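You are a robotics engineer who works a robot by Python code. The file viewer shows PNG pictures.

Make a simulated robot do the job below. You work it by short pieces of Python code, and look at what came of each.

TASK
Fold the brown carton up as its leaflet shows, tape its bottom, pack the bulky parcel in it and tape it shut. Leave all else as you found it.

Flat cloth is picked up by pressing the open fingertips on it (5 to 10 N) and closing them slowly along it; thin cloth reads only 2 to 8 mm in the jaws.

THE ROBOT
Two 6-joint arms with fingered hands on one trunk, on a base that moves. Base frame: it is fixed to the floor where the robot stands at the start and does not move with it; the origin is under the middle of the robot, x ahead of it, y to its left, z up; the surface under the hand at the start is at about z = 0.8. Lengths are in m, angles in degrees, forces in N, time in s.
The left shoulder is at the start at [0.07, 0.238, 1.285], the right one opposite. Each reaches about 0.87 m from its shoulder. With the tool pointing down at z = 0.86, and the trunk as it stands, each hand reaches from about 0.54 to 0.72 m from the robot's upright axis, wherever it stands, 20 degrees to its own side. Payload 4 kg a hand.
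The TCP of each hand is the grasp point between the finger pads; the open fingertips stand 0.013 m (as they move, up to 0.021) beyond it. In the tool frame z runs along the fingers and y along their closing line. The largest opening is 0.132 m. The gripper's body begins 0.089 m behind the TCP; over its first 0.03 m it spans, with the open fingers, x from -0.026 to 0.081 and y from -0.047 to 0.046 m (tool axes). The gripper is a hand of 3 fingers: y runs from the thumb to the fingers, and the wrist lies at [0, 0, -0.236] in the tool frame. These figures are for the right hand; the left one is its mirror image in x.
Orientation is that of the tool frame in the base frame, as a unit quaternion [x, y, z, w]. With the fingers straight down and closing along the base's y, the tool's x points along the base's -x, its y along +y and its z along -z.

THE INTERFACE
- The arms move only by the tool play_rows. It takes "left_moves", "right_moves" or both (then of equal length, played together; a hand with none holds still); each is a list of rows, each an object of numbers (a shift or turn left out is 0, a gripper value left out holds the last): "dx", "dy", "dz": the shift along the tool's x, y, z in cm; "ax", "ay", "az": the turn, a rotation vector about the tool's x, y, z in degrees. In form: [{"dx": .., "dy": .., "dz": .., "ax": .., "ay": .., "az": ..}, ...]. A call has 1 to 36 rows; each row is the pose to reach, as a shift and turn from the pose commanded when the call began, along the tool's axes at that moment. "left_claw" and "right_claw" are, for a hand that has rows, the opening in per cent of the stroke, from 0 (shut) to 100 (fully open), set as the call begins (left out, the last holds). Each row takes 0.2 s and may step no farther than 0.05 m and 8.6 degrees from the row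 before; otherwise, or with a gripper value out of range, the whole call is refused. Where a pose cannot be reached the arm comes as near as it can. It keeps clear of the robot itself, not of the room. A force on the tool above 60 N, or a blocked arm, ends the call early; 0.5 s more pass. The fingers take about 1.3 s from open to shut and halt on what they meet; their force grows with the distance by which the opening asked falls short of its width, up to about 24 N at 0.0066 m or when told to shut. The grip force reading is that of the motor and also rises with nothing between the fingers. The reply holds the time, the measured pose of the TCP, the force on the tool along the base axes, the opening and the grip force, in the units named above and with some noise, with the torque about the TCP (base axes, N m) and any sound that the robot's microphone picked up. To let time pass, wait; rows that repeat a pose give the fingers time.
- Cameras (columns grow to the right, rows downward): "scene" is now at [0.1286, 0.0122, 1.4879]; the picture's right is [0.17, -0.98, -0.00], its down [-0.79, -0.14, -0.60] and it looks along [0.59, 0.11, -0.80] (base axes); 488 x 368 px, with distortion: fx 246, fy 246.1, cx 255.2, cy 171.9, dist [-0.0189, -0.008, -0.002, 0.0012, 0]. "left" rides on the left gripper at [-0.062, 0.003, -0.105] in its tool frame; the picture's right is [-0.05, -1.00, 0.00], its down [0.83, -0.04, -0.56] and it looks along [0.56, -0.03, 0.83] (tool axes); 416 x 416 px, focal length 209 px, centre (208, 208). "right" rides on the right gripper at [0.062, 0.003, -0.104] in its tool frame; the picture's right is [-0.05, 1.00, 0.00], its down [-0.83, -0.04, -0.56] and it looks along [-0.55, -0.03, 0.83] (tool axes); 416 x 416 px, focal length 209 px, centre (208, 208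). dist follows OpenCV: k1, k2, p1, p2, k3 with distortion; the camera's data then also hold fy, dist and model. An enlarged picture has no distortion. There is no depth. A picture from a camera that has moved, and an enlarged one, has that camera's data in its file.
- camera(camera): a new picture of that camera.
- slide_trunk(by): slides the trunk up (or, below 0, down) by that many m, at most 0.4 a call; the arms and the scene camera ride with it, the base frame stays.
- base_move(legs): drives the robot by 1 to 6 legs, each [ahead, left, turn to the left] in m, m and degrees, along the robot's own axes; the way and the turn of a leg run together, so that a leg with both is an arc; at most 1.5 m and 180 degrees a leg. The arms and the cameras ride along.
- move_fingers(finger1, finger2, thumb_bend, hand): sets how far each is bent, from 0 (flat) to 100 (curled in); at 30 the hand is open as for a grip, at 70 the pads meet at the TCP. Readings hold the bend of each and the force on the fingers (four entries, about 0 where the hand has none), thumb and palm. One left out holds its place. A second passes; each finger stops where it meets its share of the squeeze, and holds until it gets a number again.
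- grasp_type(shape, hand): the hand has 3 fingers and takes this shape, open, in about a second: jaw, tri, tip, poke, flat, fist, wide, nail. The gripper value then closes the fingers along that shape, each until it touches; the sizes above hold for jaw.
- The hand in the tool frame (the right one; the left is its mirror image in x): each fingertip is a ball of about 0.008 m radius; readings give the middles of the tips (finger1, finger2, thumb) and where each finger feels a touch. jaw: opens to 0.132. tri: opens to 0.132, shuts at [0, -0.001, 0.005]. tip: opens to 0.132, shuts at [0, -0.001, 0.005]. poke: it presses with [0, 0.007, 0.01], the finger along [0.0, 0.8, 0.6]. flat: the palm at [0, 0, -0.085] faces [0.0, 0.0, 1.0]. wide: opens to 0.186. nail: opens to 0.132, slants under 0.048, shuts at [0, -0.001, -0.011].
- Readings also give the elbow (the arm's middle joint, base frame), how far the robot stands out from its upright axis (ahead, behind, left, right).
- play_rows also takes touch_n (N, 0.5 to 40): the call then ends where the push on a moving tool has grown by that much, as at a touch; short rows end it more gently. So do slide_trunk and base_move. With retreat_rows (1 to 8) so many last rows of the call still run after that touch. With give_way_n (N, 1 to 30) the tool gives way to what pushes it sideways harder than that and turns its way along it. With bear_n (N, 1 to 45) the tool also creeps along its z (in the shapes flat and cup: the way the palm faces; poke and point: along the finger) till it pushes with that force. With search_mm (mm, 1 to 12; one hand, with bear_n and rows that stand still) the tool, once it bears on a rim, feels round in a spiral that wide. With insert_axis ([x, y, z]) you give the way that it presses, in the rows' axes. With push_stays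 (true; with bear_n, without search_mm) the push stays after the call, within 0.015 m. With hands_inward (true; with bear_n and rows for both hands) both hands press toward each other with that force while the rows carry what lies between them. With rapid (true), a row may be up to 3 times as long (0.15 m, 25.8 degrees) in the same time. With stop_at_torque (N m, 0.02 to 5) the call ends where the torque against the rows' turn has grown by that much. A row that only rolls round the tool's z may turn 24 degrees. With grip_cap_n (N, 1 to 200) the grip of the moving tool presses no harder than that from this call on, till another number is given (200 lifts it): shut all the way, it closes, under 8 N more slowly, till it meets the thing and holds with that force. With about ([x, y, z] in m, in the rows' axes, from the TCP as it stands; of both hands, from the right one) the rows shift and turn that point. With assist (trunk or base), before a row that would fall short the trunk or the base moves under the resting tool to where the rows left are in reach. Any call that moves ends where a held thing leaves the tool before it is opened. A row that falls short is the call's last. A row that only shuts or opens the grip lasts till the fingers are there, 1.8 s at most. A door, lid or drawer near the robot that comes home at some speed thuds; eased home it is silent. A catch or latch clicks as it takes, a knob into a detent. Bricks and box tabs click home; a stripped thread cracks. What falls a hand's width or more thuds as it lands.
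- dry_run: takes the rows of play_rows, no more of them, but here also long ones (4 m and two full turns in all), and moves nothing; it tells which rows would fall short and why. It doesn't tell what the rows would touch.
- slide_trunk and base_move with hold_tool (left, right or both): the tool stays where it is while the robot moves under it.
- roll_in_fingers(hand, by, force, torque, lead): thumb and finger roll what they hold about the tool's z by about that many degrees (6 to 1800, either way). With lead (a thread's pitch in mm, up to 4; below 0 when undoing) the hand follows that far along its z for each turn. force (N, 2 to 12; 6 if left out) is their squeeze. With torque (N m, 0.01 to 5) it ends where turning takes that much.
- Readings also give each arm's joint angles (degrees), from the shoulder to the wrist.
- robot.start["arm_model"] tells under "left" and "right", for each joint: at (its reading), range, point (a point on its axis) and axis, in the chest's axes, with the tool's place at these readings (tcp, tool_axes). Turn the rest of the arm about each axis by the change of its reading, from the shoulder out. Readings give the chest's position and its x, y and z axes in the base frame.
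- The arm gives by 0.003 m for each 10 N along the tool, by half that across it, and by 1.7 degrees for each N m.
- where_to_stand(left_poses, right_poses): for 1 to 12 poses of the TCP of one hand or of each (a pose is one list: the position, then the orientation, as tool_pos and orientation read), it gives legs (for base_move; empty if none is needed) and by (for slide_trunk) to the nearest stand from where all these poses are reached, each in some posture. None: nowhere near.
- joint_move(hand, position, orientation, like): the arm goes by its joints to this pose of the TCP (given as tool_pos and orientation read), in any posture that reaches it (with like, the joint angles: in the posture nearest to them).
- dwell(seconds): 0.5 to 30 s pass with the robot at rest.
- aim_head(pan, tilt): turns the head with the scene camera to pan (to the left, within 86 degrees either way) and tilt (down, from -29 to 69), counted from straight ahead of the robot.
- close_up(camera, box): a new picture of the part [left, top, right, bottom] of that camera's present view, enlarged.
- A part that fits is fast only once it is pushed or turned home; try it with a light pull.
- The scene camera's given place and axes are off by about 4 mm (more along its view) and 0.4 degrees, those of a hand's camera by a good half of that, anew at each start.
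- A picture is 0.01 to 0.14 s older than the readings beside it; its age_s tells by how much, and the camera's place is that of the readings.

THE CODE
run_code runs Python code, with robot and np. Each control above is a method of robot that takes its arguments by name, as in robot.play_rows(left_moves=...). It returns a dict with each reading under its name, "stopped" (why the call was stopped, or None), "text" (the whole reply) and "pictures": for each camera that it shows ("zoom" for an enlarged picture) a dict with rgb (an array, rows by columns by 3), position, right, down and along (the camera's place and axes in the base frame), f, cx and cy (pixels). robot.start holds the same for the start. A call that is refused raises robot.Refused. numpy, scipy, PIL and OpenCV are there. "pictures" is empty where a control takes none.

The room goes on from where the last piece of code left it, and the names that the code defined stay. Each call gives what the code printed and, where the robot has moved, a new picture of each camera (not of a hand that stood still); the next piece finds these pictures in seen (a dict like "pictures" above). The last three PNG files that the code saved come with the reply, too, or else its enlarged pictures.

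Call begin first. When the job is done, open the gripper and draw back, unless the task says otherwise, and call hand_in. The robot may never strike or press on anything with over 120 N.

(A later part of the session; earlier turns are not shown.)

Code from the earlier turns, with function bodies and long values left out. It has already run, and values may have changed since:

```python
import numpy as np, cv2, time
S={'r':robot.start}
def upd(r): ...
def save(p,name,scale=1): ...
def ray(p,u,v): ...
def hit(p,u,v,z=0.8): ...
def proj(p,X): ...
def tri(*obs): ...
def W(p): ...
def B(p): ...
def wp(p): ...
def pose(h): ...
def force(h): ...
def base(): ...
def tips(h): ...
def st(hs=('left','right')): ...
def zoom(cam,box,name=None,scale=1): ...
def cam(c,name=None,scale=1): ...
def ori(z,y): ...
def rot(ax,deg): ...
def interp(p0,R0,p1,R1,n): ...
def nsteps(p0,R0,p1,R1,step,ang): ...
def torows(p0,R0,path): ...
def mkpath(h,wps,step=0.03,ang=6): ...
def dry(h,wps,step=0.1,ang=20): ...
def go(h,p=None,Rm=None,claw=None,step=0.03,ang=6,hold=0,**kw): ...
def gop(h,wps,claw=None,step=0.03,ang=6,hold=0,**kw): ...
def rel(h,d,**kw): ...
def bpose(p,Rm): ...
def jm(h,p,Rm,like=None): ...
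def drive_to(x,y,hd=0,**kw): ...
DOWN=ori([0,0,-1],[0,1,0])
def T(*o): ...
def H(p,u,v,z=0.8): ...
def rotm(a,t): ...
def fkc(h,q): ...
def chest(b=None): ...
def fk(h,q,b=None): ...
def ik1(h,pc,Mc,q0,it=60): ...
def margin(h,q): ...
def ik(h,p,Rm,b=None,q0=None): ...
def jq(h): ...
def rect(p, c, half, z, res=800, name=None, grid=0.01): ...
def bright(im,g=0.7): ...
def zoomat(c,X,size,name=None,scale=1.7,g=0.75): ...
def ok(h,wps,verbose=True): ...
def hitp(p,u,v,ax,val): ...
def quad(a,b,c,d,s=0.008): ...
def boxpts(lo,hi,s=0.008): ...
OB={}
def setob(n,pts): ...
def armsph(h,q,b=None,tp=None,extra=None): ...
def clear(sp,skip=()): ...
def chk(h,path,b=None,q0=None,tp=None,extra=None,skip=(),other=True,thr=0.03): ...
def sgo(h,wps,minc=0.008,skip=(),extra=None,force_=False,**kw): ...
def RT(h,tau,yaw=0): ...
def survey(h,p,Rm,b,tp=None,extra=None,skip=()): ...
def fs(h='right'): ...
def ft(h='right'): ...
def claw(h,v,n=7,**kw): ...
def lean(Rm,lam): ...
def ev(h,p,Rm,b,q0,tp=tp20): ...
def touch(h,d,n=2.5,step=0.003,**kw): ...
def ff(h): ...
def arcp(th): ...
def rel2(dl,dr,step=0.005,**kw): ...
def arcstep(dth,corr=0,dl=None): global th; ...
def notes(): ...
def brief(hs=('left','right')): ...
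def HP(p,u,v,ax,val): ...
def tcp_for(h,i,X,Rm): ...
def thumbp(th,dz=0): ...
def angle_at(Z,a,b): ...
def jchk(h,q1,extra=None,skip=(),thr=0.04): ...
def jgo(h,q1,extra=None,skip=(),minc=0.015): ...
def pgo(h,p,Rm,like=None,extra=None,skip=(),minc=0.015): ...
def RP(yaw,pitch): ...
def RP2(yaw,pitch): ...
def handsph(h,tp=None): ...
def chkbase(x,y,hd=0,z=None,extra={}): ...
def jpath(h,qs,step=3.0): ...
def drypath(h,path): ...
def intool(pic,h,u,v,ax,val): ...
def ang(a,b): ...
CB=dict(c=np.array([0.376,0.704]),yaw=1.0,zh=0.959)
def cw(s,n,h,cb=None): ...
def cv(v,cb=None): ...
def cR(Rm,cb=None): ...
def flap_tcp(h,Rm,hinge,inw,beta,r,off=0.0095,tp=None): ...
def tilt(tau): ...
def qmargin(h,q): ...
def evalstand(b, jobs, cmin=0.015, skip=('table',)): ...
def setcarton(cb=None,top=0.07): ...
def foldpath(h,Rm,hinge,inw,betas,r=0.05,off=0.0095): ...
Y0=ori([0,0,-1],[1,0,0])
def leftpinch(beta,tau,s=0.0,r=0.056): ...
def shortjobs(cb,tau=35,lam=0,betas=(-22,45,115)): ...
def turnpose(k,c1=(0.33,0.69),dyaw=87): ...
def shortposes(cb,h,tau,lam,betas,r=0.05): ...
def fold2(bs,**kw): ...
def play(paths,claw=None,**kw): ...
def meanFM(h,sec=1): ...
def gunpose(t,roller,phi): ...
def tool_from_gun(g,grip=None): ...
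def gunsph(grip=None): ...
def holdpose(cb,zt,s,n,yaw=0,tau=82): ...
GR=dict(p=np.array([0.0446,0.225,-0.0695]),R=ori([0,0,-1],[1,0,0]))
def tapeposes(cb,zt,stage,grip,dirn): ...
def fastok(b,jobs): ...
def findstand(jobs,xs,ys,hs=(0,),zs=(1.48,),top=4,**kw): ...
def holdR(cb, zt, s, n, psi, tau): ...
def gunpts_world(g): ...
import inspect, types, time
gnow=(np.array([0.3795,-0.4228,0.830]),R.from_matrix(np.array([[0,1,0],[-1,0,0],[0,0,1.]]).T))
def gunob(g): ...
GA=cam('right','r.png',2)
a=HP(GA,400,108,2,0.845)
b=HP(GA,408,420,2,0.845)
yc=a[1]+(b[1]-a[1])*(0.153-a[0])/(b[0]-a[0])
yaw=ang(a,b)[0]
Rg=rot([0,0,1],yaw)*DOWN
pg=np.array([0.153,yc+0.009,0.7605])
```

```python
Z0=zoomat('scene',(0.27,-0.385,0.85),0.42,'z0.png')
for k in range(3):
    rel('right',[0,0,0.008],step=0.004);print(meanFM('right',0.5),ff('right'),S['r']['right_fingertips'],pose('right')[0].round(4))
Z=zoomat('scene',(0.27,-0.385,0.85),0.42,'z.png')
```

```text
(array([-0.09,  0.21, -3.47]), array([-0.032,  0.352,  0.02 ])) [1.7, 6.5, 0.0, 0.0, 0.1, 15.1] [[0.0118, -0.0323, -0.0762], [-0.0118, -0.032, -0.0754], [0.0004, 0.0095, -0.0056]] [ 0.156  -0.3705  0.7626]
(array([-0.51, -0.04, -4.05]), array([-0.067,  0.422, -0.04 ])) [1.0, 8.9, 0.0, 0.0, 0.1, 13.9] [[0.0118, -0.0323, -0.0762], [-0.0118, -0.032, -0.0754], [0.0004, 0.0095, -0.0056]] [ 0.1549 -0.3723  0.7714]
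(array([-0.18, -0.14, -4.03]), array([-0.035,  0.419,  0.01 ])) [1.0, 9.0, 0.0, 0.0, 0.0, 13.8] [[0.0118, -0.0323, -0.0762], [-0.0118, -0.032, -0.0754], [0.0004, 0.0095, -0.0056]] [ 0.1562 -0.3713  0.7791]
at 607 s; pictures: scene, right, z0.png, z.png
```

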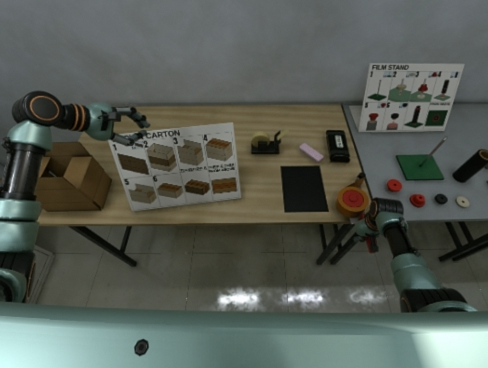

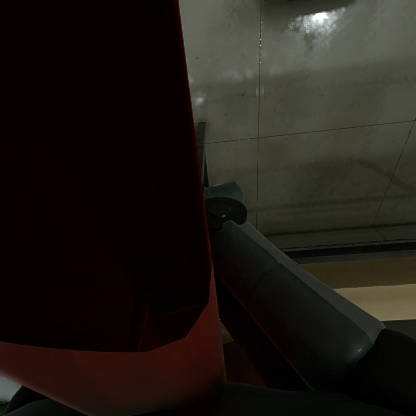

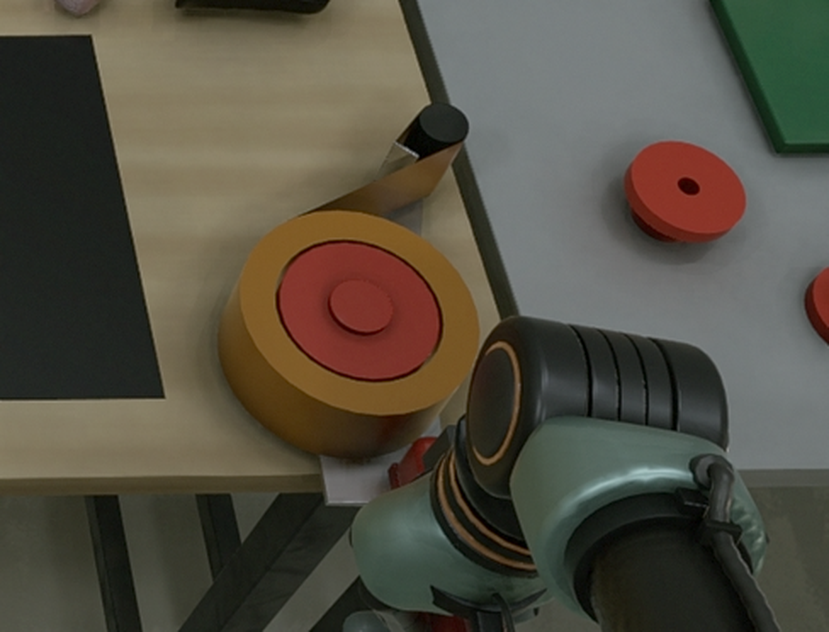

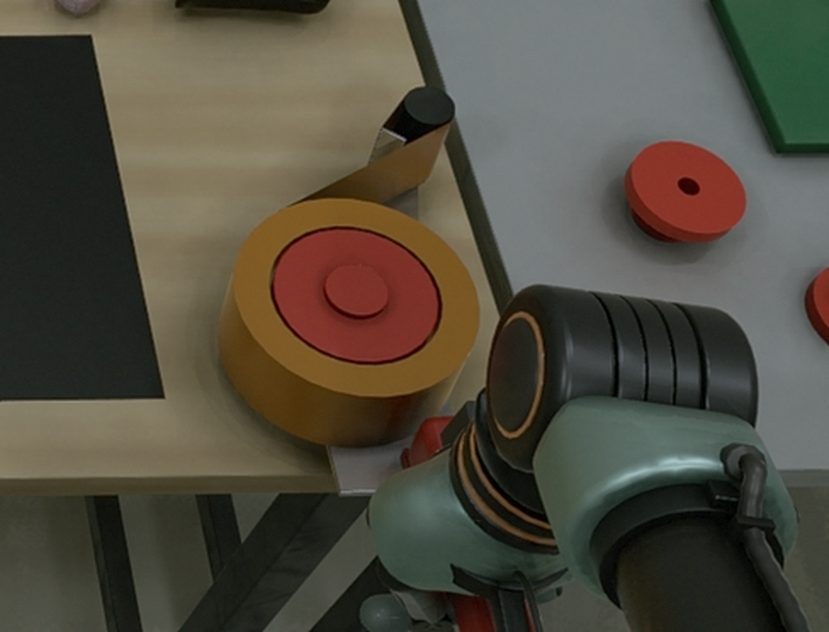

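```python
rel('right',[0,0,-0.021],step=0.004);print(meanFM('right',0.5),ff('right'),pose('right')[0].round(4))
claw('right',0,n=8,grip_cap_n=200)
print(meanFM('right',0.5),ff('right'),S['r']['right_fingertips'],S['r']['right_bend'],S['r']['right_shape'],S['r']['right_grasp_force'],S['r'].get('right_touch'))
Z=zoomat('scene',(0.27,-0.385,0.85),0.42,'z.png')
```

```text
(array([ 0.15,  0.76, -0.1 ]), array([ 0.032, -0.101,  0.08 ])) [1.6, 6.6, 0.1, 0.0, 0.0, 13.0] [ 0.1562 -0.3705  0.7583]
(array([0.78, 0.63, 0.09]), array([ 0.033, -0.124,  0.09 ])) [1.6, 6.5, 0.1, 0.0, 0.0, 12.8] [[0.0118, -0.0323, -0.0762], [-0.0118, -0.032, -0.0754], [0.0004, 0.0095, -0.0056]] [100.0, 100.0, 91.0] fist 0.1 [[0.0107, 0.0006, -0.058], [-0.0124, 0.0016, -0.0574], None]
at 616 s; pictures: scene, right, z.png
```

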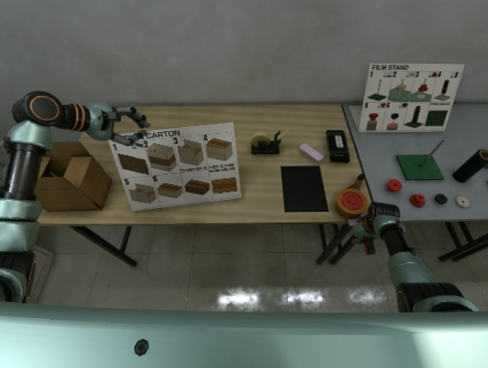

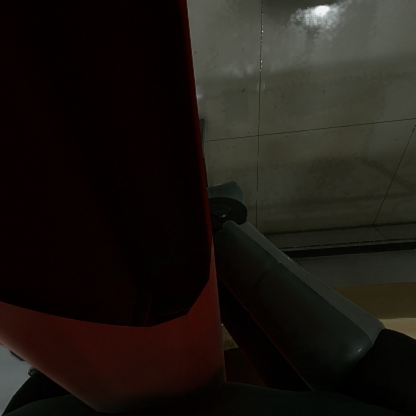

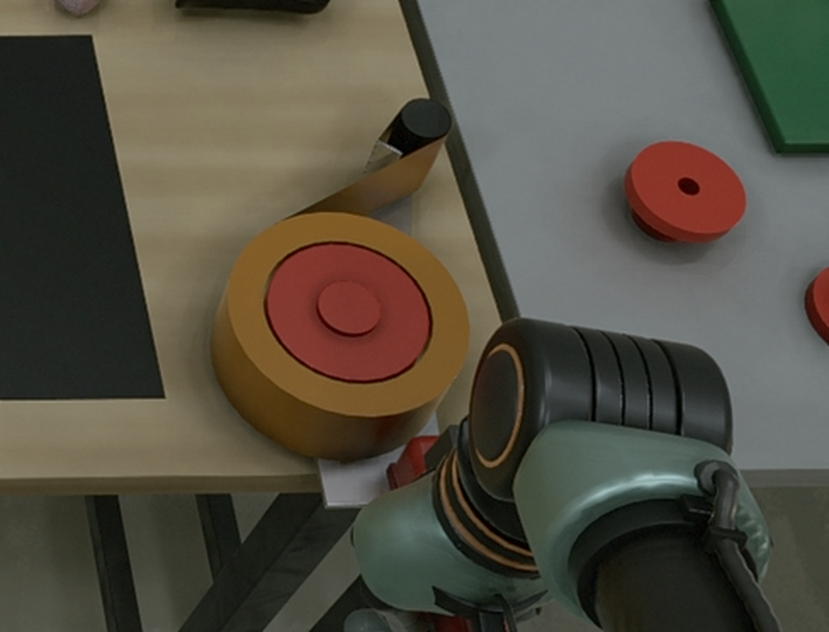

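```python
GRIP=dict(p=np.array([0.0446,0.225,-0.073]),R=GR['R'])
GSR=gunsph(GRIP)
OB.pop('gun',None)
p,Rm=pose('right')
g2=gunpose([-1,0,0],(0.34,-0.36,0.93),0);w2=tool_from_gun(g2,GRIP);print(w2[0])
g3=gunpose([-1,0,0],(0.315,-0.36,0.835),-15);w3=tool_from_gun(g3,GRIP);print(w3[0])
wps=[(p+[0,0,0.12],Rm),w2,w3]
print(chk('right',mkpath('right',wps[:2],0.02,8),extra=GSR))
print(chk('right',mkpath('right',wps,0.02,8),extra=GSR))
print(dry('right',wps))
```

```text
[ 0.115  -0.287   0.9746]
[ 0.08612336 -0.287       0.81984601]
{'err': np.float64(0.0116), 'marg': np.float64(0.0), 'q': [21.0, 27.0, 0.0, 24.0, 101.0, -115.0, -132.0], 'near': {'table': 0.019}}
{'err': np.float64(0.1424), 'marg': np.float64(0.0), 'q': [12.0, 21.0, 0.0, 25.0, 101.0, -114.0, -155.0], 'near': {'table': 0.019}}
right hand would fall short: row 8, 9 (row 8: joint 5 at its end (1 is at the shoulder); short by 0.078 m and 9.0 degrees; the last pose is in reach with the trunk moved by -0.25 m; with assist the robot looks for a place from which the rows are in reach)
right fingertips at the last pose, as now bent (base frame): [[0.221, -0.3, 0.786], [0.242, -0.291, 0.792], [0.194, -0.235, 0.829]]
at 616 s; pictures: scene
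```

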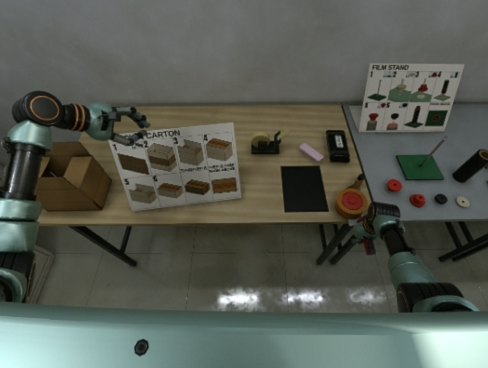

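```python
def gfrom(h='right',grip=None):
    grip=grip or GRIP;p,Rm=pose(h);Rg=Rm*grip['R'].inv();return p-Rg.apply(grip['p']),Rg
g0=gfrom();print(g0[0],g0[1].as_matrix().round(2))
hc=g0[0]+g0[1].apply([0.0356,0.225,0])
def gtest(a,z,y=-0.35):
    Rg=rot([1,0,0],a)*gnow[1];return np.array([0.15,y,z])-Rg.apply([0.0356,0.225,0]),Rg
for a in (-50,-60,-70):
    wps=[tool_from_gun(gtest(0,0.9)),tool_from_gun(gtest(a,0.91))]
    print(a,chk('right',mkpath('right',wps,0.02,8),extra=GSR,skip=()),gunpts_world(gtest(a,0.91))[:,2].min())
    print(dry('right',wps+[tool_from_gun(gtest(a,0.87))]).split('\n')[0])
```

```text
[ 0.37872173 -0.42331147  0.83312577] [[ 0.04 -1.   -0.01]
 [ 1.    0.04 -0.  ]
 [ 0.   -0.01  1.  ]]
-50 {'err': np.float64(0.0), 'marg': np.float64(21.2), 'q': [8.0, -2.0, 0.0, 63.0, -53.0, -78.0, -75.0], 'near': {'table': 0.016}} 0.868786808960199
every row is in reach
-60 {'err': np.float64(0.0001), 'marg': np.float64(19.7), 'q': [11.0, -3.0, 0.0, 54.0, -65.0, -79.0, -67.0], 'near': {'table': 0.016}} 0.8634078332763973
every row is in reach
-70 {'err': np.float64(0.0001), 'marg': np.float64(18.9), 'q': [15.0, -4.0, 0.0, 42.0, -76.0, -82.0, -58.0], 'near': {'table': 0.016}} 0.8594445370017182
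right hand would fall short: row 6 (row 6: the arm is stretched; short by 0.008 m and 0.0 degrees; the last pose is in reach with the trunk moved by -0.1 m; with assist the robot looks for a place from which the rows are in reach)
at 616 s; pictures: scene
```

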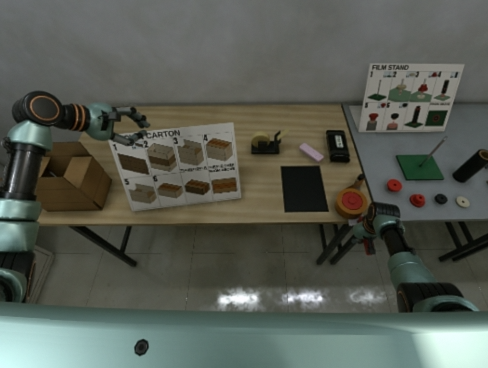

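```python
def fin(h='right'): print('   ',ff(h),S['r'][h+'_fingertips'],S['r'].get(h+'_touch'))
p,Rm=pose('right')
go('right',p+[0,0,0.04],Rm,step=0.01)
go('right',*tool_from_gun(gtest(0,0.9)),step=0.01);print(meanFM('right',0.5));fin()
for a in (-20,-40,-60):
    go('right',*tool_from_gun(gtest(a,0.905)),step=0.01,ang=4);print(a,meanFM('right',0.5));fin()
Z=zoomat('scene',(0.27,-0.36,0.88),0.42,'z.png')
```

```text
(array([-0.29, -0.27, -4.16]), array([-0.103,  0.438,  0.03 ]))
    [0.5, 9.8, 0.1, 0.0, 0.0, 12.5] [[0.0118, -0.0314, -0.077], [-0.0118, -0.032, -0.0754], [0.0004, 0.0095, -0.0056]] [[0.0109, 0.0004, -0.0573], [-0.0127, 0.0009, -0.0564], None]
-20 (array([-0.34, -0.07, -4.1 ]), array([-0.171,  0.457, -0.01 ]))
    [0.3, 12.5, 0.1, 0.1, 0.0, 11.4] [[0.0118, -0.0314, -0.077], [-0.0118, -0.032, -0.0754], [0.0007, 0.0082, -0.0064]] [[0.0109, -0.0012, -0.0575], [-0.0118, 0.0001, -0.0557], None]
-40 (array([-0.03, -0.05, -4.36]), array([-0.246,  0.435, -0.01 ]))
    [0.3, 15.2, 0.1, 0.1, 0.0, 10.5] [[0.0118, -0.0314, -0.077], [-0.0118, -0.032, -0.0754], [0.0007, 0.0082, -0.0064]] [[0.0098, -0.001, -0.0566], [-0.0122, 0.0004, -0.0562], None]
-60 (array([ 0.17, -0.08, -4.29]), array([-0.264,  0.421, -0.01 ]))
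    [0.3, 16.7, 0.1, 0.1, 0.1, 10.0] [[0.0118, -0.0314, -0.077], [-0.0118, -0.032, -0.0754], [0.0007, 0.0082, -0.0064]] [[0.0101, -0.0015, -0.056], [-0.013, 0.0013, -0.0562], None]
at 626 s; pictures: scene, right, z.png
```

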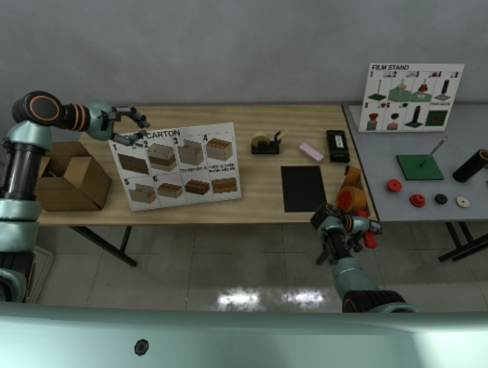

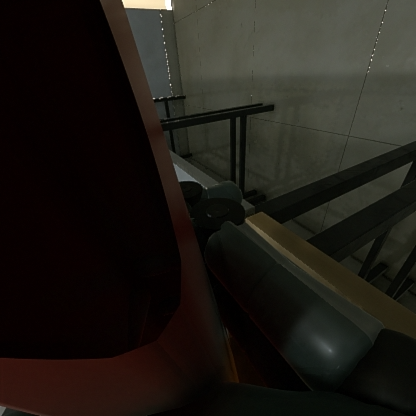

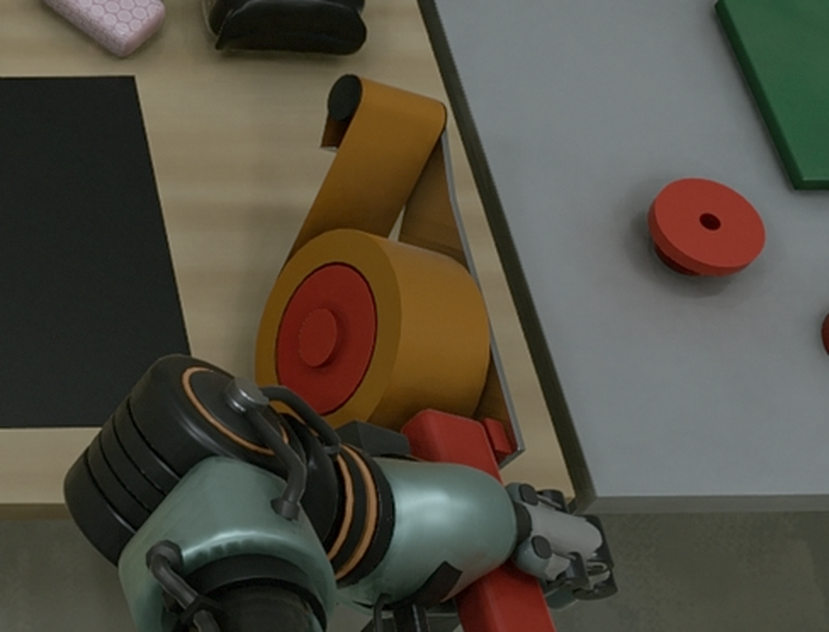

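```python
g=gfrom()
for nm,pt in (('roller top',(0,0,0.026)),('hub top',(0.0614,0.105,0.03))):
    X=g[0]+g[1].apply(pt);print(nm,X.round(3),proj(Z,X)[0]*1.7)
z0=pose('right')[0][2]
touch('right',[0,0,-0.05],n=1.5,step=0.003);brief('right')
for k in range(12):
    F,M=meanFM('right',0.5);print(k,round(pose('right')[0][2]-z0,4),F,M,pose('right')[1].inv().apply(M).round(2),ff('right'),S['r']['right_fingertips'][:2])
    if F[2]>5: break
    rel('right',[0,0,-0.004],step=0.004)
Z2=zoomat('scene',(0.27,-0.36,0.88),0.42,'z.png')
```

```text
roller top [ 0.375 -0.348  0.95 ] [387.32525061  51.95267774]
hub top [ 0.27  -0.314  0.898] [330.32030134 300.8388013 ]
627.4  r [0.1503, -0.4105, 0.8551] F[-0.1, -0.6, -3.6] ff[0.2, 15.1, 0.0]  stopped in row 4 (right hand): the force on the tool changed by as muc 
0 -0.0057 [ 0.39  0.21 -3.43] [-0.258  0.309 -0.01 ] [ 0.26  0.16 -0.26] [0.3, 14.9, 0.0, 0.0, 0.0, 10.4] [[0.0119, -0.0323, -0.0775], [-0.0118, -0.032, -0.0754]]
1 -0.0089 [-0.94 -0.6  -0.99] [-0.098  0.076  0.   ] [ 0.1   0.04 -0.07] [0.5, 10.6, 0.0, 0.1, 0.0, 10.2] [[0.0119, -0.0323, -0.0775], [-0.0118, -0.032, -0.0754]]
2 -0.0136 [-0.82 -0.38  0.61] [-0.012 -0.027  0.   ] [ 0.01 -0.01  0.02] [0.8, 7.3, 0.1, 0.0, 0.0, 9.8] [[0.0119, -0.0323, -0.0775], [-0.0121, -0.0321, -0.0767]]
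3 -0.0176 [-0.8  -0.12  0.82] [ 0.046 -0.119  0.03 ] [-0.05 -0.09  0.09] [1.5, 5.1, 0.1, 0.0, 0.0, 9.3] [[0.0119, -0.0323, -0.0775], [-0.0121, -0.0321, -0.0767]]
4 -0.0193 [-1.1  -0.04  1.24] [ 0.062 -0.158  0.09 ] [-0.06 -0.16  0.09] [2.2, 3.5, 0.0, 0.0, 0.0, 9.1] [[0.0119, -0.0323, -0.0775], [-0.0121, -0.0321, -0.0767]]
5 -0.0243 [-1.66 -0.41  2.79] [ 0.156 -0.243  0.08 ] [-0.16 -0.19  0.17] [2.7, 2.1, 0.0, 0.0, 0.0, 8.9] [[0.0119, -0.0323, -0.0775], [-0.0121, -0.0321, -0.0767]]
6 -0.0297 [-1.35 -0.07  3.  ] [ 0.175 -0.273  0.08 ] [-0.18 -0.21  0.2 ] [4.5, 1.3, 0.0, 0.0, 0.0, 9.5] [[0.0119, -0.0323, -0.0775], [-0.0121, -0.0321, -0.0767]]
7 -0.0312 [-1.6   0.37  4.01] [ 0.252 -0.372  0.14 ] [-0.25 -0.31  0.25] [6.3, 0.6, 0.0, 0.1, 0.1, 10.0] [[0.0119, -0.0323, -0.0775], [-0.0121, -0.0321, -0.0767]]
8 -0.0356 [-1.62  0.24  3.66] [ 0.273 -0.425  0.14 ] [-0.28 -0.33  0.3 ] [8.0, 0.7, 0.1, 0.0, 0.1, 10.5] [[0.0121, -0.0321, -0.0773], [-0.0121, -0.0321, -0.0767]]
9 -0.0404 [-0.54  0.56  3.78] [ 0.281 -0.505  0.09 ] [-0.28 -0.33  0.39] [11.5, 0.5, 0.1, 0.0, 0.1, 12.1] [[0.0121, -0.0321, -0.0773], [-0.0121, -0.0321, -0.0767]]
10 -0.0437 [-2.82  0.69  5.11] [ 0.367 -0.684  0.25 ] [-0.37 -0.56  0.47] [12.8, 0.4, 0.1, 0.0, 0.0, 13.6] [[0.0121, -0.0321, -0.0773], [-0.0113, -0.032, -0.0771]]
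at 639 s; pictures: scene, right, z.png
```

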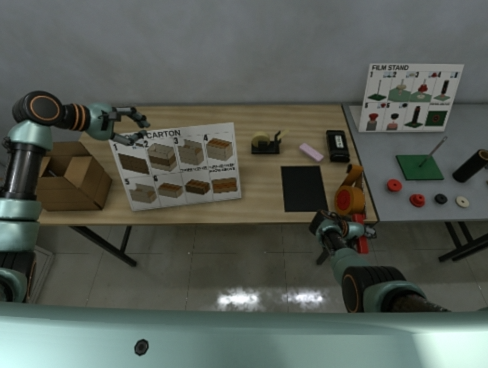

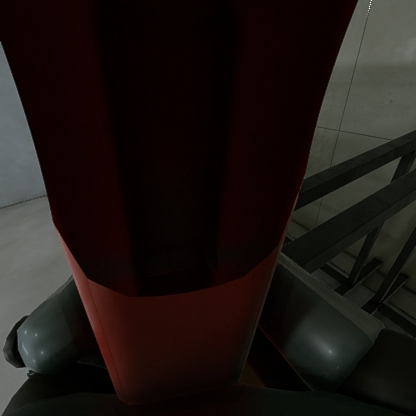

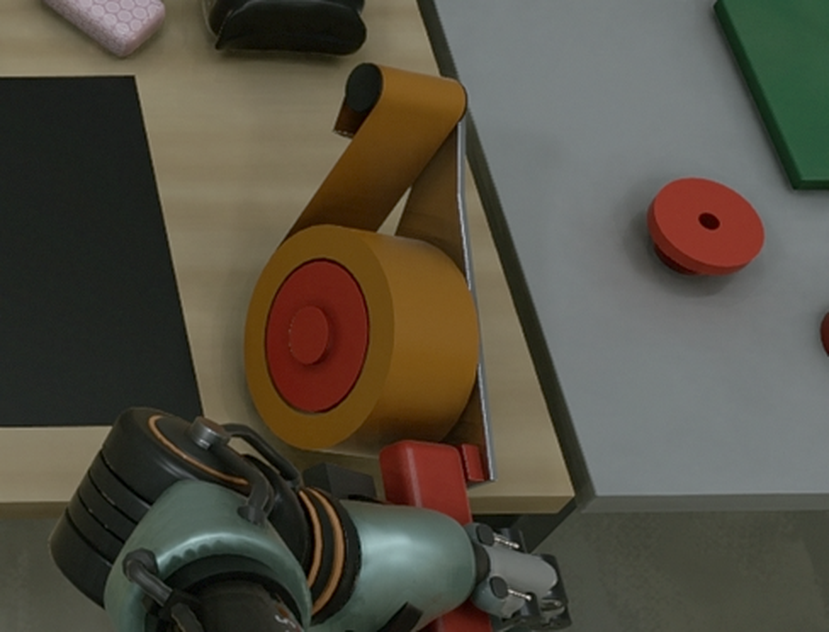

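```python
for k in range(4):
    rel('right',[0,0,-0.005],step=0.005)
    F,M=meanFM('right',0.5);print(k,round(pose('right')[0][2]-z0,4),F,M,pose('right')[1].inv().apply(M).round(2),ff('right'),S['r']['right_fingertips'][:2])
    if F[2]>8 or max(ff('right')[:2])>22: break
Z2=zoomat('scene',(0.27,-0.36,0.88),0.42,'z.png')
for k in range(7):
    rel('right',[0,0,0.01],step=0.005)
    F,M=meanFM('right',0.5);print(k,round(pose('right')[0][2]-z0,4),F,M,pose('right')[1].inv().apply(M).round(2),ff('right'))
Z3=zoomat('scene',(0.27,-0.36,0.88),0.42,'z3.png')
```

```text
0 -0.0502 [-2.22  0.72  6.81] [ 0.437 -0.824  0.24 ] [-0.45 -0.61  0.59] [17.8, 0.3, 0.0, 0.0, 0.1, 15.1] [[0.0121, -0.0321, -0.0773], [-0.0121, -0.0328, -0.0784]]
1 -0.0557 [0.82 0.92 6.41] [ 0.386 -0.889  0.11 ] [-0.39 -0.54  0.71] [23.9, 0.1, 0.0, 0.0, 0.0, 17.2] [[0.0121, -0.0321, -0.0773], [-0.0121, -0.0328, -0.0784]]
0 -0.0445 [1.18 0.21 0.03] [-0.046 -0.056 -0.04 ] [0.05 0.   0.07] [10.4, 0.5, 0.1, 0.1, 0.0, 13.8]
1 -0.0346 [-1.24  0.41 -0.32] [-0.044  0.074  0.09 ] [ 0.04 -0.04 -0.11] [6.2, 1.5, 0.0, 0.0, 0.1, 12.3]
2 -0.026 [-1.09  0.48 -1.52] [-0.091  0.192  0.09 ] [ 0.09  0.02 -0.21] [2.6, 5.3, 0.0, 0.0, 0.1, 10.7]
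3 -0.0163 [ 0.36  0.22 -3.93] [-0.266  0.389 -0.01 ] [ 0.27  0.2  -0.33] [1.1, 11.7, 0.1, 0.1, 0.0, 10.3]
4 -0.0057 [-0.1   0.28 -4.34] [-0.278  0.438 -0.01 ] [ 0.28  0.23 -0.37] [0.6, 13.8, 0.0, 0.0, 0.0, 10.3]
5 0.0035 [ 0.36  0.48 -3.8 ] [-0.277  0.416 -0.02 ] [ 0.28  0.22 -0.35] [0.6, 14.0, 0.0, 0.0, 0.1, 10.3]
6 0.0137 [-0.12  0.49 -3.89] [-0.284  0.473 -0.01 ] [ 0.29  0.24 -0.4 ] [0.5, 14.2, 0.1, 0.0, 0.0, 10.4]
at 653 s; pictures: scene, right, z.png, z3.png
```

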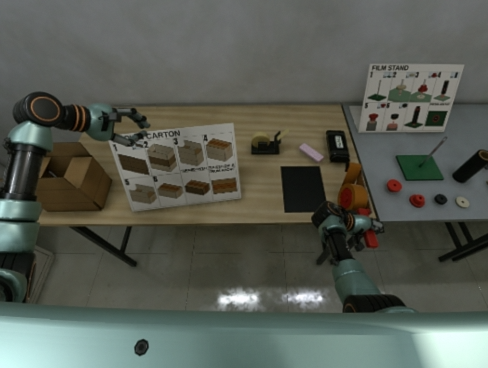

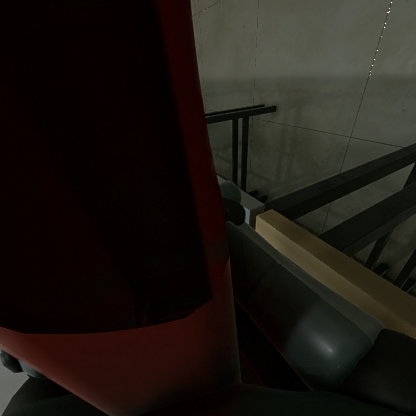

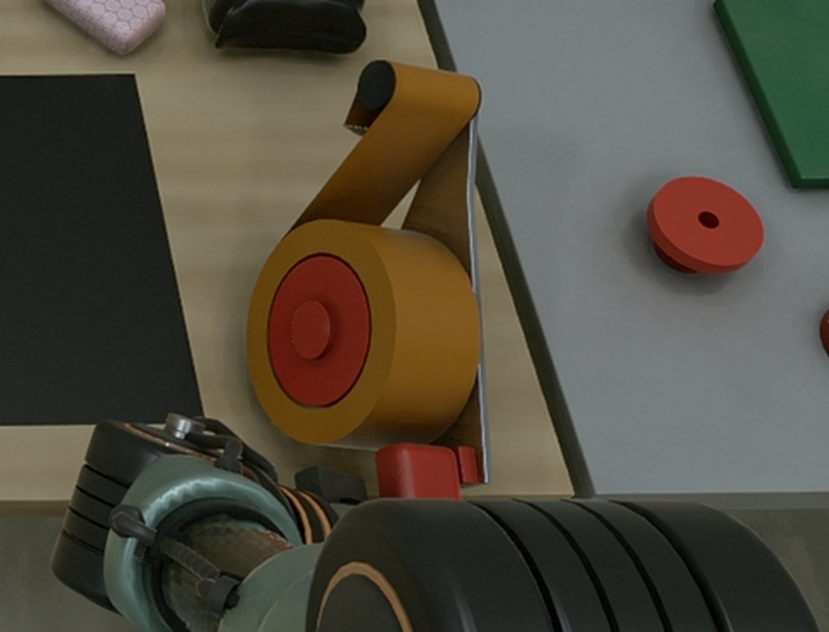

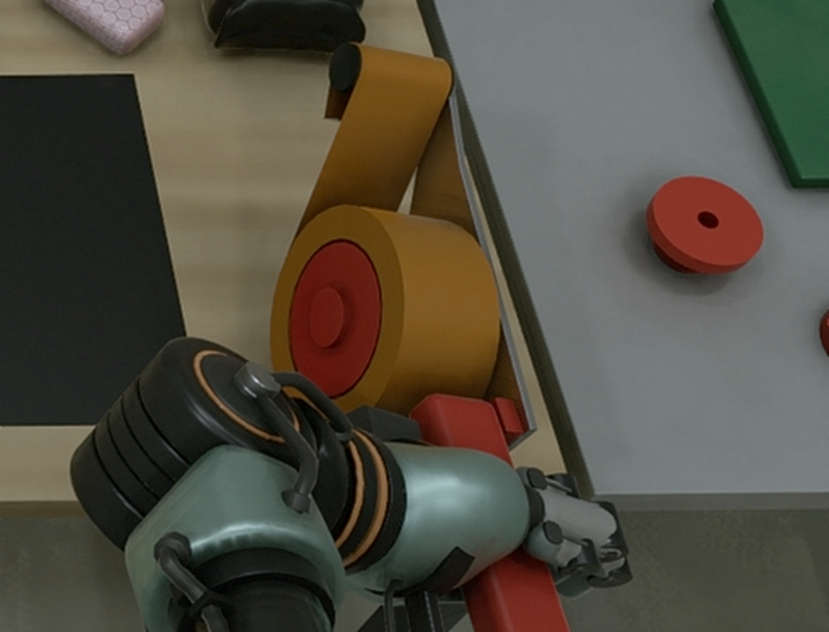

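```python
go('right',*tool_from_gun(gtest(-60,0.92)),step=0.01,ang=4)
go('right',*tool_from_gun(gtest(0,0.92)),step=0.01,ang=4);print(meanFM('right',0.5));fin()
TPF=S['r']['right_fingertips']
def tapeposes(cb,zt,stage,grip=None,dirn=-1):
    t=dirn*cv([1,0,0],cb);c=np.array([*cb['c'],zt]);P=lambda s,h:c+t*s+[0,0,h]
    if stage==1: L=[(P(-0.125,-0.05),86),(P(-0.125,0.012),78),(P(0.03,0.012),55)]
    else: L=[(P(0.03,0.012),55),(P(0.125,0.012),35),(P(0.125,-0.055),28),(P(0.125,-0.055),62)]
    return [tool_from_gun(gunpose(t,p,f),grip) for p,f in L]
tp60=[[0.012,0.048,0.008],[-0.012,0.048,0.008],[0,-0.048,0.007]]
def tapejobs(cb,zt,stage,hy=0,tau=82):
    n=-0.02 if stage==1 else 0.05
    Rm=cR(rot([0,0,1],hy)*tilt(-tau)*Y0,cb);X=cw(-0.085,n,0,cb);X[2]=zt+0.008
    p=X-Rm.apply(tp60[0])
    return [('right',tapeposes(cb,zt,stage),[20,20,0,90,90,-80,-90],TPF,GSR),('left',[(p,Rm)],[20,20,0,90,90,-80,0],tp60,None)]
cart=OB.pop('carton',None)
t0=time.time()
for c,yaws,ys in (((0.34,-0.27),(-20,0,20),np.arange(-0.45,0.0,0.08)),):
  for yaw in yaws:
    cb=dict(c=np.array(c),yaw=yaw,zh=0.959)
    for stage in (1,2):
        print(c,yaw,stage)
        out=findstand(tapejobs(cb,0.965,stage),np.arange(-0.36,-0.05,0.08),ys,(-20,0,20),(1.2,1.3),top=2)
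print(time.time()-t0)
```

```text
(array([-0.13, -0.15, -4.15]), array([-0.081,  0.439,  0.01 ]))
    [0.6, 12.0, 0.1, 0.0, 0.0, 11.2] [[0.0121, -0.0321, -0.0773], [-0.0116, -0.0315, -0.079], [0.0001, 0.0072, -0.005]] [[0.0108, -0.0021, -0.0574], [-0.0122, -0.0003, -0.055], None]
(0.34, -0.27) -20 1
-14.2 [-0.12, -0.05, -20.0, 1.3] [[[55, -2, 0, 41, 88, -88, 2], [7, -9, 0, 126, 83, -95, 9]], [[-7, -15, 0, 108, 67, -96, 10], [-7, -15, 0, 108, 67, -96, 10]]]
-14.2 [-0.2, -0.13, 0.0, 1.3] [[[47, 12, 0, 54, 96, -77, 8], [5, 6, 0, 130, 80, -72, 13]], [[15, -18, 0, 80, 66, -108, 4], [15, -18, 0, 80, 66, -108, 4]]]
(0.34, -0.27) -20 2
2.1 [-0.28, -0.05, 0.0, 1.3] [[[16, 24, 0, 111, 100, -66, 4], [0, 22, 0, 120, 99, -62, 4]], [[40, -14, 0, 42, 70, -98, -8], [40, -14, 0, 42, 70, -98, -8]]]
-24.7 [-0.28, -0.13, 0.0, 1.3] [[[17, 4, 0, 113, 80, -73, 8], [1, -3, 0, 122, 76, -75, 7]], [[37, -6, 0, 50, 76, -105, -5], [37, -6, 0, 50, 76, -105, -5]]]
(0.34, -0.27) 0 1
-8.5 [-0.2, -0.37, 20.0, 1.2] [[[52, 7, 0, 64, 87, -75, 23], [21, -16, 0, 133, 61, -91, 26]], [[18, -14, 0, 96, 77, -113, 23], [18, -14, 0, 96, 77, -113, 23]]]
-11.7 [-0.2, -0.37, 20.0, 1.3] [[[46, 7, 0, 56, 91, -74, 9], [5, -14, 0, 129, 66, -84, 8]], [[15, -11, 0, 83, 73, -109, 6], [15, -11, 0, 83, 73, -109, 6]]]
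(0.34, -0.27) 0 2
8.4 [-0.28, -0.05, -20.0, 1.2] [[[50, -6, 0, 77, 96, -104, 4], [34, -4, 0, 95, 99, -106, 13]], [[9, -1, 0, 111, 71, -77, 33], [9, -1, 0, 111, 71, -77, 33]]]
7.7 [-0.36, -0.05, -20.0, 1.2] [[[67, -7, 0, 44, 92, -103, -14], [47, -6, 0, 72, 94, -105, 2]], [[21, 4, 0, 94, 78, -75, 28], [21, 4, 0, 94, 78, -75, 28]]]
(0.34, -0.27) 20 1
-23.5 [-0.12, -0.37, 20.0, 1.3] [[[43, -1, 0, 62, 89, -89, 11], [1, -5, 0, 135, 87, -93, 11]], [[-15, -22, 0, 114, 62, -100, 6], [-15, -22, 0, 114, 62, -100, 6]]]
(0.34, -0.27) 20 2
9.2 [-0.36, -0.45, 20.0, 1.2] [[[50, 0, 0, 78, 90, -90, 3], [33, -1, 0, 97, 89, -90, 12]], [[35, -2, 0, 71, 80, -92, 17], [35, -2, 0, 71, 80, -92, 17]]]
8.5 [-0.36, -0.29, 0.0, 1.2] [[[58, -7, 0, 61, 94, -104, -5], [41, -6, 0, 83, 96, -106, 7]], [[16, 2, 0, 102, 75, -76, 31], [16, 2, 0, 102, 75, -76, 31]]]
8.832354068756104
at 657 s; pictures: scene, right
```

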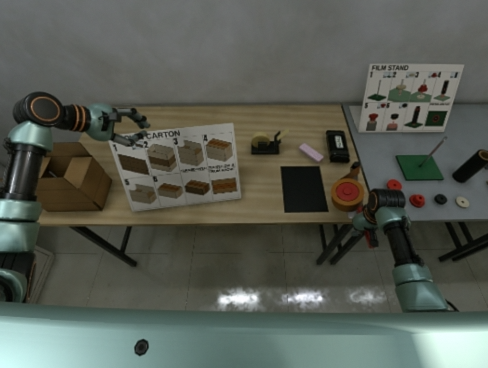

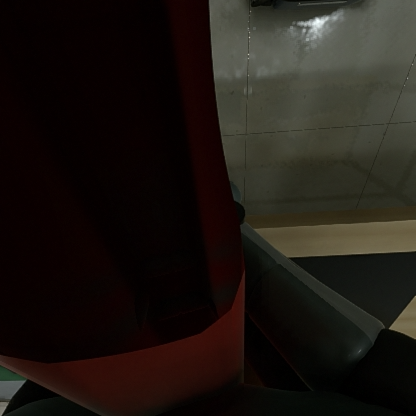

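```python
from scipy.optimize import minimize
def tapeposes(cb,zt,stage,grip=None,dirn=-1):
    t=dirn*cv([1,0,0],cb);c=np.array([*cb['c'],zt]);P=lambda s,h:c+t*s+[0,0,h]
    if stage==1: L=[(P(-0.125,-0.05),84),(P(-0.125,0.012),78),(P(0.02,0.012),62)]
    else: L=[(P(0.02,0.012),62),(P(0.125,0.012),35),(P(0.125,-0.055),28),(P(0.125,-0.055),62)]
    return [tool_from_gun(gunpose(t,p,f),grip) for p,f in L]
def optstand(c,yaw,zt,stage,x0,it=250):
    cb=dict(c=np.array(c),yaw=yaw,zh=0.959)
    sc_=np.array([0.05,0.05,10,0.05,10])
    def f(x):
        v=np.array(x0)+x*sc_
        if abs(v[4])>28: return 200+abs(v[4])
        s,info=evalstand(v[:4],tapejobs(cb,zt,stage,v[4]));f.info=info
        return -s if info is not None else 99+(-99-s)*1000
    r=minimize(f,np.zeros(5),method='Nelder-Mead',options=dict(maxfev=it,initial_simplex=np.vstack([np.zeros(5),np.eye(5)])))
    s=-f(r.x);v=np.array(x0)+r.x*sc_
    print(c,yaw,zt,stage,'score',round(s,1),v.round(3).tolist(),f.info and [f.info[0][0],f.info[0][-1],f.info[1][0]])
    return v
t0=time.time()
for zt in (0.965,0.897):
  for c,yaw in (((0.335,0.72),0),((0.345,0.715),-15),((0.335,-0.3),0),((0.345,-0.3),15)):
    a=np.radians(yaw)
    for stage,back in ((1,0.56),(2,0.66)):
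        x0=[c[0]-back*np.cos(a),c[1]-back*np.sin(a)+0.02,yaw,zt+0.3,10]
        optstand(c,yaw,zt,stage,x0,150)
print(time.time()-t0)
```

```text
(0.335, 0.72) 0 0.965 1 score 6.4 [-0.268, 0.587, 19.577, 1.236, 0.101] [[72, 4, 0, 18, 91, -74, -5], [30, -8, 0, 110, 67, -80, 22], [29, -8, 0, 74, 78, -108, 12]]
(0.335, 0.72) 0 0.965 2 score 19.3 [-0.345, 0.861, -4.929, 1.349, -15.807] [[43, 2, 0, 63, 93, -96, -12], [20, 4, 0, 88, 95, -95, -10], [42, -3, 0, 32, 78, -96, -17]]
(0.345, 0.715) -15 0.965 1 score 9.4 [-0.255, 0.721, 11.405, 1.372, -4.064] [[54, 9, 0, 29, 98, -72, -13], [10, -1, 0, 111, 75, -68, 5], [45, -10, 0, 22, 66, -105, -27]]
(0.345, 0.715) -15 0.965 2 score 21.1 [-0.334, 1.027, -17.406, 1.267, -10.098] [[58, 3, 0, 50, 93, -94, -9], [32, 4, 0, 84, 95, -93, -1], [50, -4, 0, 34, 79, -93, -7]]
(0.335, -0.3) 0 0.965 1 score 6.4 [-0.268, -0.433, 19.577, 1.236, 0.101] [[72, 4, 0, 18, 91, -74, -5], [30, -8, 0, 110, 67, -80, 22], [29, -8, 0, 74, 78, -108, 12]]
(0.335, -0.3) 0 0.965 2 score 19.3 [-0.345, -0.159, -4.929, 1.349, -15.807] [[43, 2, 0, 63, 93, -96, -12], [20, 4, 0, 88, 95, -95, -10], [42, -3, 0, 32, 78, -96, -17]]
(0.345, -0.3) 15 0.965 1 score 1.7 [-0.186, -0.41, 16.237, 1.304, -23.067] [[68, -2, 0, 15, 90, -86, -13], [18, -8, 0, 113, 82, -92, 13], [18, -8, 0, 78, 76, -113, 4]]
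(0.345, -0.3) 15 0.965 2 score 18.9 [-0.388, -0.346, 10.422, 1.339, -7.547] [[53, 2, 0, 47, 92, -96, -18], [27, 4, 0, 79, 95, -95, -12], [43, -4, 0, 31, 80, -88, -15]]
(0.335, 0.72) 0 0.897 1 score 3.0 [-0.245, 0.639, 14.814, 1.243, -2.988] [[67, 3, 0, 15, 93, -78, -14], [18, -8, 0, 111, 74, -81, 12], [21, -8, 0, 73, 75, -106, 2]]
(0.335, 0.72) 0 0.897 2 score 19.3 [-0.345, 0.861, -4.929, 1.281, -15.807] [[43, 2, 0, 63, 93, -96, -12], [20, 4, 0, 88, 95, -95, -10], [42, -3, 0, 32, 78, -96, -17]]
(0.345, 0.715) -15 0.897 1 score -13.7 [-0.152, 0.899, -15.13, 1.12, -20.57] [[63, -3, 0, 45, 88, -88, 12], [32, -8, 0, 118, 84, -94, 33], [17, -13, 0, 100, 80, -114, 26]]
(0.345, 0.715) -15 0.897 2 score 21.1 [-0.334, 1.027, -17.406, 1.199, -10.098] [[58, 3, 0, 50, 93, -94, -9], [32, 4, 0, 84, 95, -93, -1], [50, -4, 0, 34, 79, -93, -7]]
(0.335, -0.3) 0 0.897 1 score -1.1 [-0.239, -0.393, 15.543, 1.231, -7.484] [[60, 2, 0, 31, 91, -76, -5], [19, -10, 0, 113, 71, -82, 14], [24, -7, 0, 70, 76, -111, 2]]
(0.335, -0.3) 0 0.897 2 score 19.3 [-0.345, -0.159, -4.929, 1.281, -15.807] [[43, 2, 0, 63, 93, -96, -12], [20, 4, 0, 88, 95, -95, -10], [42, -3, 0, 32, 78, -96, -17]]
(0.345, -0.3) 15 0.897 1 score -0.5 [-0.187, -0.398, 14.398, 1.219, -19.901] [[70, -3, 0, 14, 89, -87, -12], [20, -9, 0, 113, 82, -94, 15], [14, -8, 0, 87, 77, -110, 9]]
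(0.345, -0.3) 15 0.897 2 score 18.9 [-0.388, -0.346, 10.422, 1.271, -7.547] [[53, 2, 0, 47, 92, -96, -18], [27, 4, 0, 79, 95, -95, -12], [43, -4, 0, 31, 80, -88, -15]]
49.66990399360657
at 657 s; pictures: none, as the robot has not moved
```

```python
if cart is not None: OB['carton']=cart
b=base()
print(chkbase(b[0],b[1],b[2],1.48,extra={'right':GSR}))
upd(robot.slide_trunk(by=1.483-S['r']['chest position'][2]))
p,Rm=pose('right')
PC=(np.array([b[0]+0.53,b[1]-0.33,1.12]),lean(DOWN,30))
sgo('right',[(p+[0,0,0.06],Rm),PC],extra=GSR,step=0.02,ang=4)
st();fin()
```

```text
{}
t 662.3 stopped None base [-0.274, 0.006, -0.5] chest z 1.4832
  left [0.3347, 0.3206, 1.1911] x [0.29, 0.86, -0.41] y [0.82, -0.01, 0.58] z [0.5, -0.5, -0.71] F [0.5, 0.7, 0.3] M [0.02, -0.01, -0.01] gap 0.0037 gf 0.1 ff [0.0, 0.0, 0.0, 0.0, 0.0, 0.1] J [20.7, 37.2, 0.0, 93.7, 67.2, -78.5, -3.8]
  right [0.2572, -0.3218, 1.1195] x [-0.87, 0.0, -0.5] y [0.0, 1.0, -0.0] z [0.5, -0.0, -0.87] F [-0.4, -0.4, -3.5] M [-0.04, 0.26, 0.02] gap 0.0001 gf 0.0 ff [0.5, 12.9, 0.0, 0.0, 0.1, 12.0] J [6.1, 24.0, 0.0, 115.5, 22.1, -89.7, -80.4]
    [0.5, 12.9, 0.0, 0.0, 0.1, 12.0] [[0.0121, -0.0321, -0.0773], [-0.0116, -0.0315, -0.079], [0.0001, 0.0072, -0.005]] [[0.0112, -0.0016, -0.057], [-0.0115, -0.0012, -0.0543], None]
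at 662 s; pictures: scene, right, left
```

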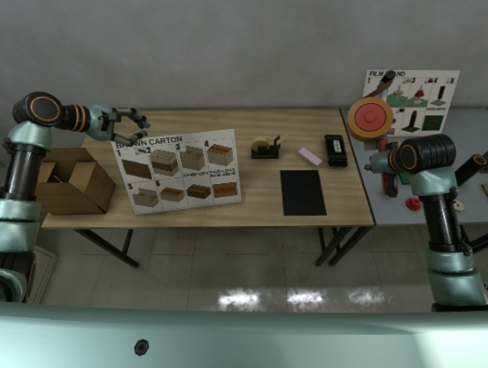

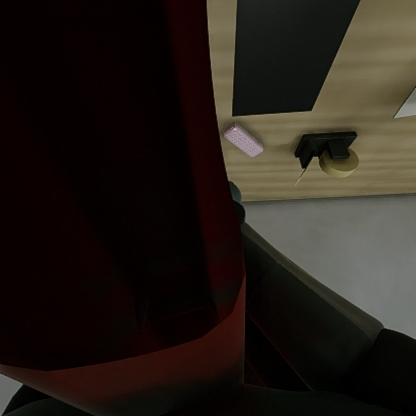

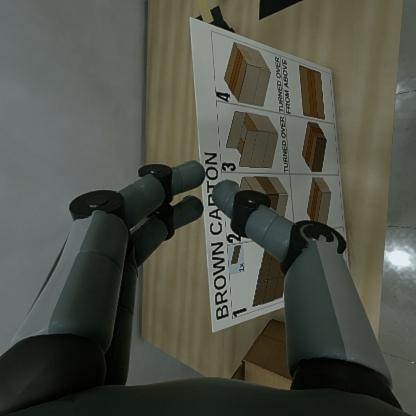

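```python
tpw=[[0.012,0.101,-0.013],[-0.012,0.101,-0.013],[0,-0.101,-0.013]]
c0=np.array([*CB['c'],0]);c1=np.array([0.345,0.715,0])
Rw=rot([0,0,1],CB['yaw']-90)*Y0
ps=[(c0+[0,0,1.05],Rw),(c0+[0,0,0.97],Rw),(c0+[0,0,0.925],Rw)]+[(c0+(c1-c0)*k+[0,0,0.93],rot([0,0,1],-105*k)*Rw) for k in (0.33,0.66,1)]+[(c1+[0,0,1.03],rot([0,0,1],-105)*Rw)]
out=findstand([('left',ps,[20,20,0,80,0,-90,0],tpw,None)],np.arange(-0.35,-0.05,0.05),np.arange(0.25,0.6,0.05),(0,),(1.44,1.485),top=6,skip=('table','carton'))
```

```text
16.3 [-0.1, 0.25, 0.0, 1.485] [[[4, 45, 0, 96, 45, -99, 5], [8, 40, 0, 90, 40, -98, -104]]]
13.8 [-0.2, 0.25, 0.0, 1.485] [[[27, 30, 0, 72, 27, -101, -8], [31, 28, 0, 63, 23, -97, -116]]]
12.9 [-0.15, 0.25, 0.0, 1.485] [[[16, 36, 0, 85, 35, -102, -2], [19, 33, 0, 78, 31, -99, -111]]]
12.6 [-0.25, 0.35, 0.0, 1.485] [[[34, 15, 0, 67, 13, -102, -5], [38, 14, 0, 57, 11, -96, -112]]]
12.4 [-0.1, 0.25, 0.0, 1.44] [[[5, 50, 0, 101, 51, -103, 9], [9, 44, 0, 95, 45, -102, -101]]]
10.9 [-0.1, 0.3, 0.0, 1.485] [[[4, 37, 0, 102, 38, -104, 8], [7, 33, 0, 95, 34, -102, -101]]]
at 662 s; pictures: none, as the robot has not moved
```

```python
EX={'right':GSR}
print(chkbase(-0.17,0.26,0,extra=EX))
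drive_to(-0.17,0.26,0);print(base());fin()
wps=[(c0+[0,-0.01,1.14],tilt(0)*lean(Rw,25)),(c0+[0,0,1.075],lean(Rw,8))]
print(chk('left',mkpath('left',wps,0.02,8),tp=tpw),dry('left',wps).split('\n')[0])
```

```text
{}
[-0.17389602  0.26389016  0.        ]
    [0.5, 13.0, 0.0, 0.0, 0.0, 12.0] [[0.0121, -0.0321, -0.0773], [-0.0116, -0.0315, -0.079], [0.0001, 0.0072, -0.005]] [[0.0115, -0.0018, -0.0562], [-0.0113, -0.0015, -0.0551], None]
{'err': np.float64(0.0001), 'marg': np.float64(17.4), 'q': [14.0, 38.0, 0.0, 92.0, 38.0, -98.0, 2.0], 'near': {}} every row is in reach
at 665 s; pictures: scene, right, left
```

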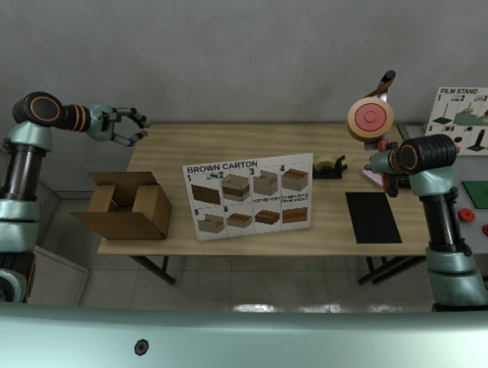

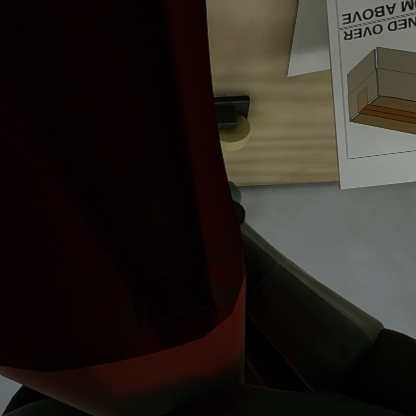

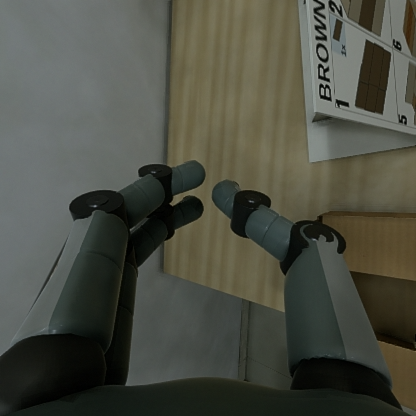

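```python
Z=zoomat('scene',(0.328,0.7095,0.95),0.42,'z.png')
upd(robot.grasp_type(shape='wide',hand='left'));claw('left',100,n=7)
print(S['r']['left_fingertips'],S['r']['left_finger_gap'])
sgo('left',wps)
st(('left',))
L1=cam('left','l.png',2);L1['scale']=2
```

```text
[[-0.0112, 0.103, -0.0133], [0.0116, 0.1011, -0.0117], [0.0, -0.1019, -0.0157]] 0.1851
t 670.6 stopped None base [-0.174, 0.264, 0.0] chest z 1.4824
  left [0.3278, 0.7099, 1.0745] x [-0.02, 1.0, -0.01] y [0.99, 0.02, 0.14] z [0.14, -0.01, -0.99] F [-0.6, -0.3, 0.0] M [0.02, 0.01, 0.0] gap 0.1852 gf 0.0 ff [0.1, 0.0, 0.0, 0.1, 0.0, 0.0] J [12.9, 39.2, 0.0, 93.5, 39.7, -97.4, 2.9]
at 671 s; pictures: scene, left, z.png, l.png
```

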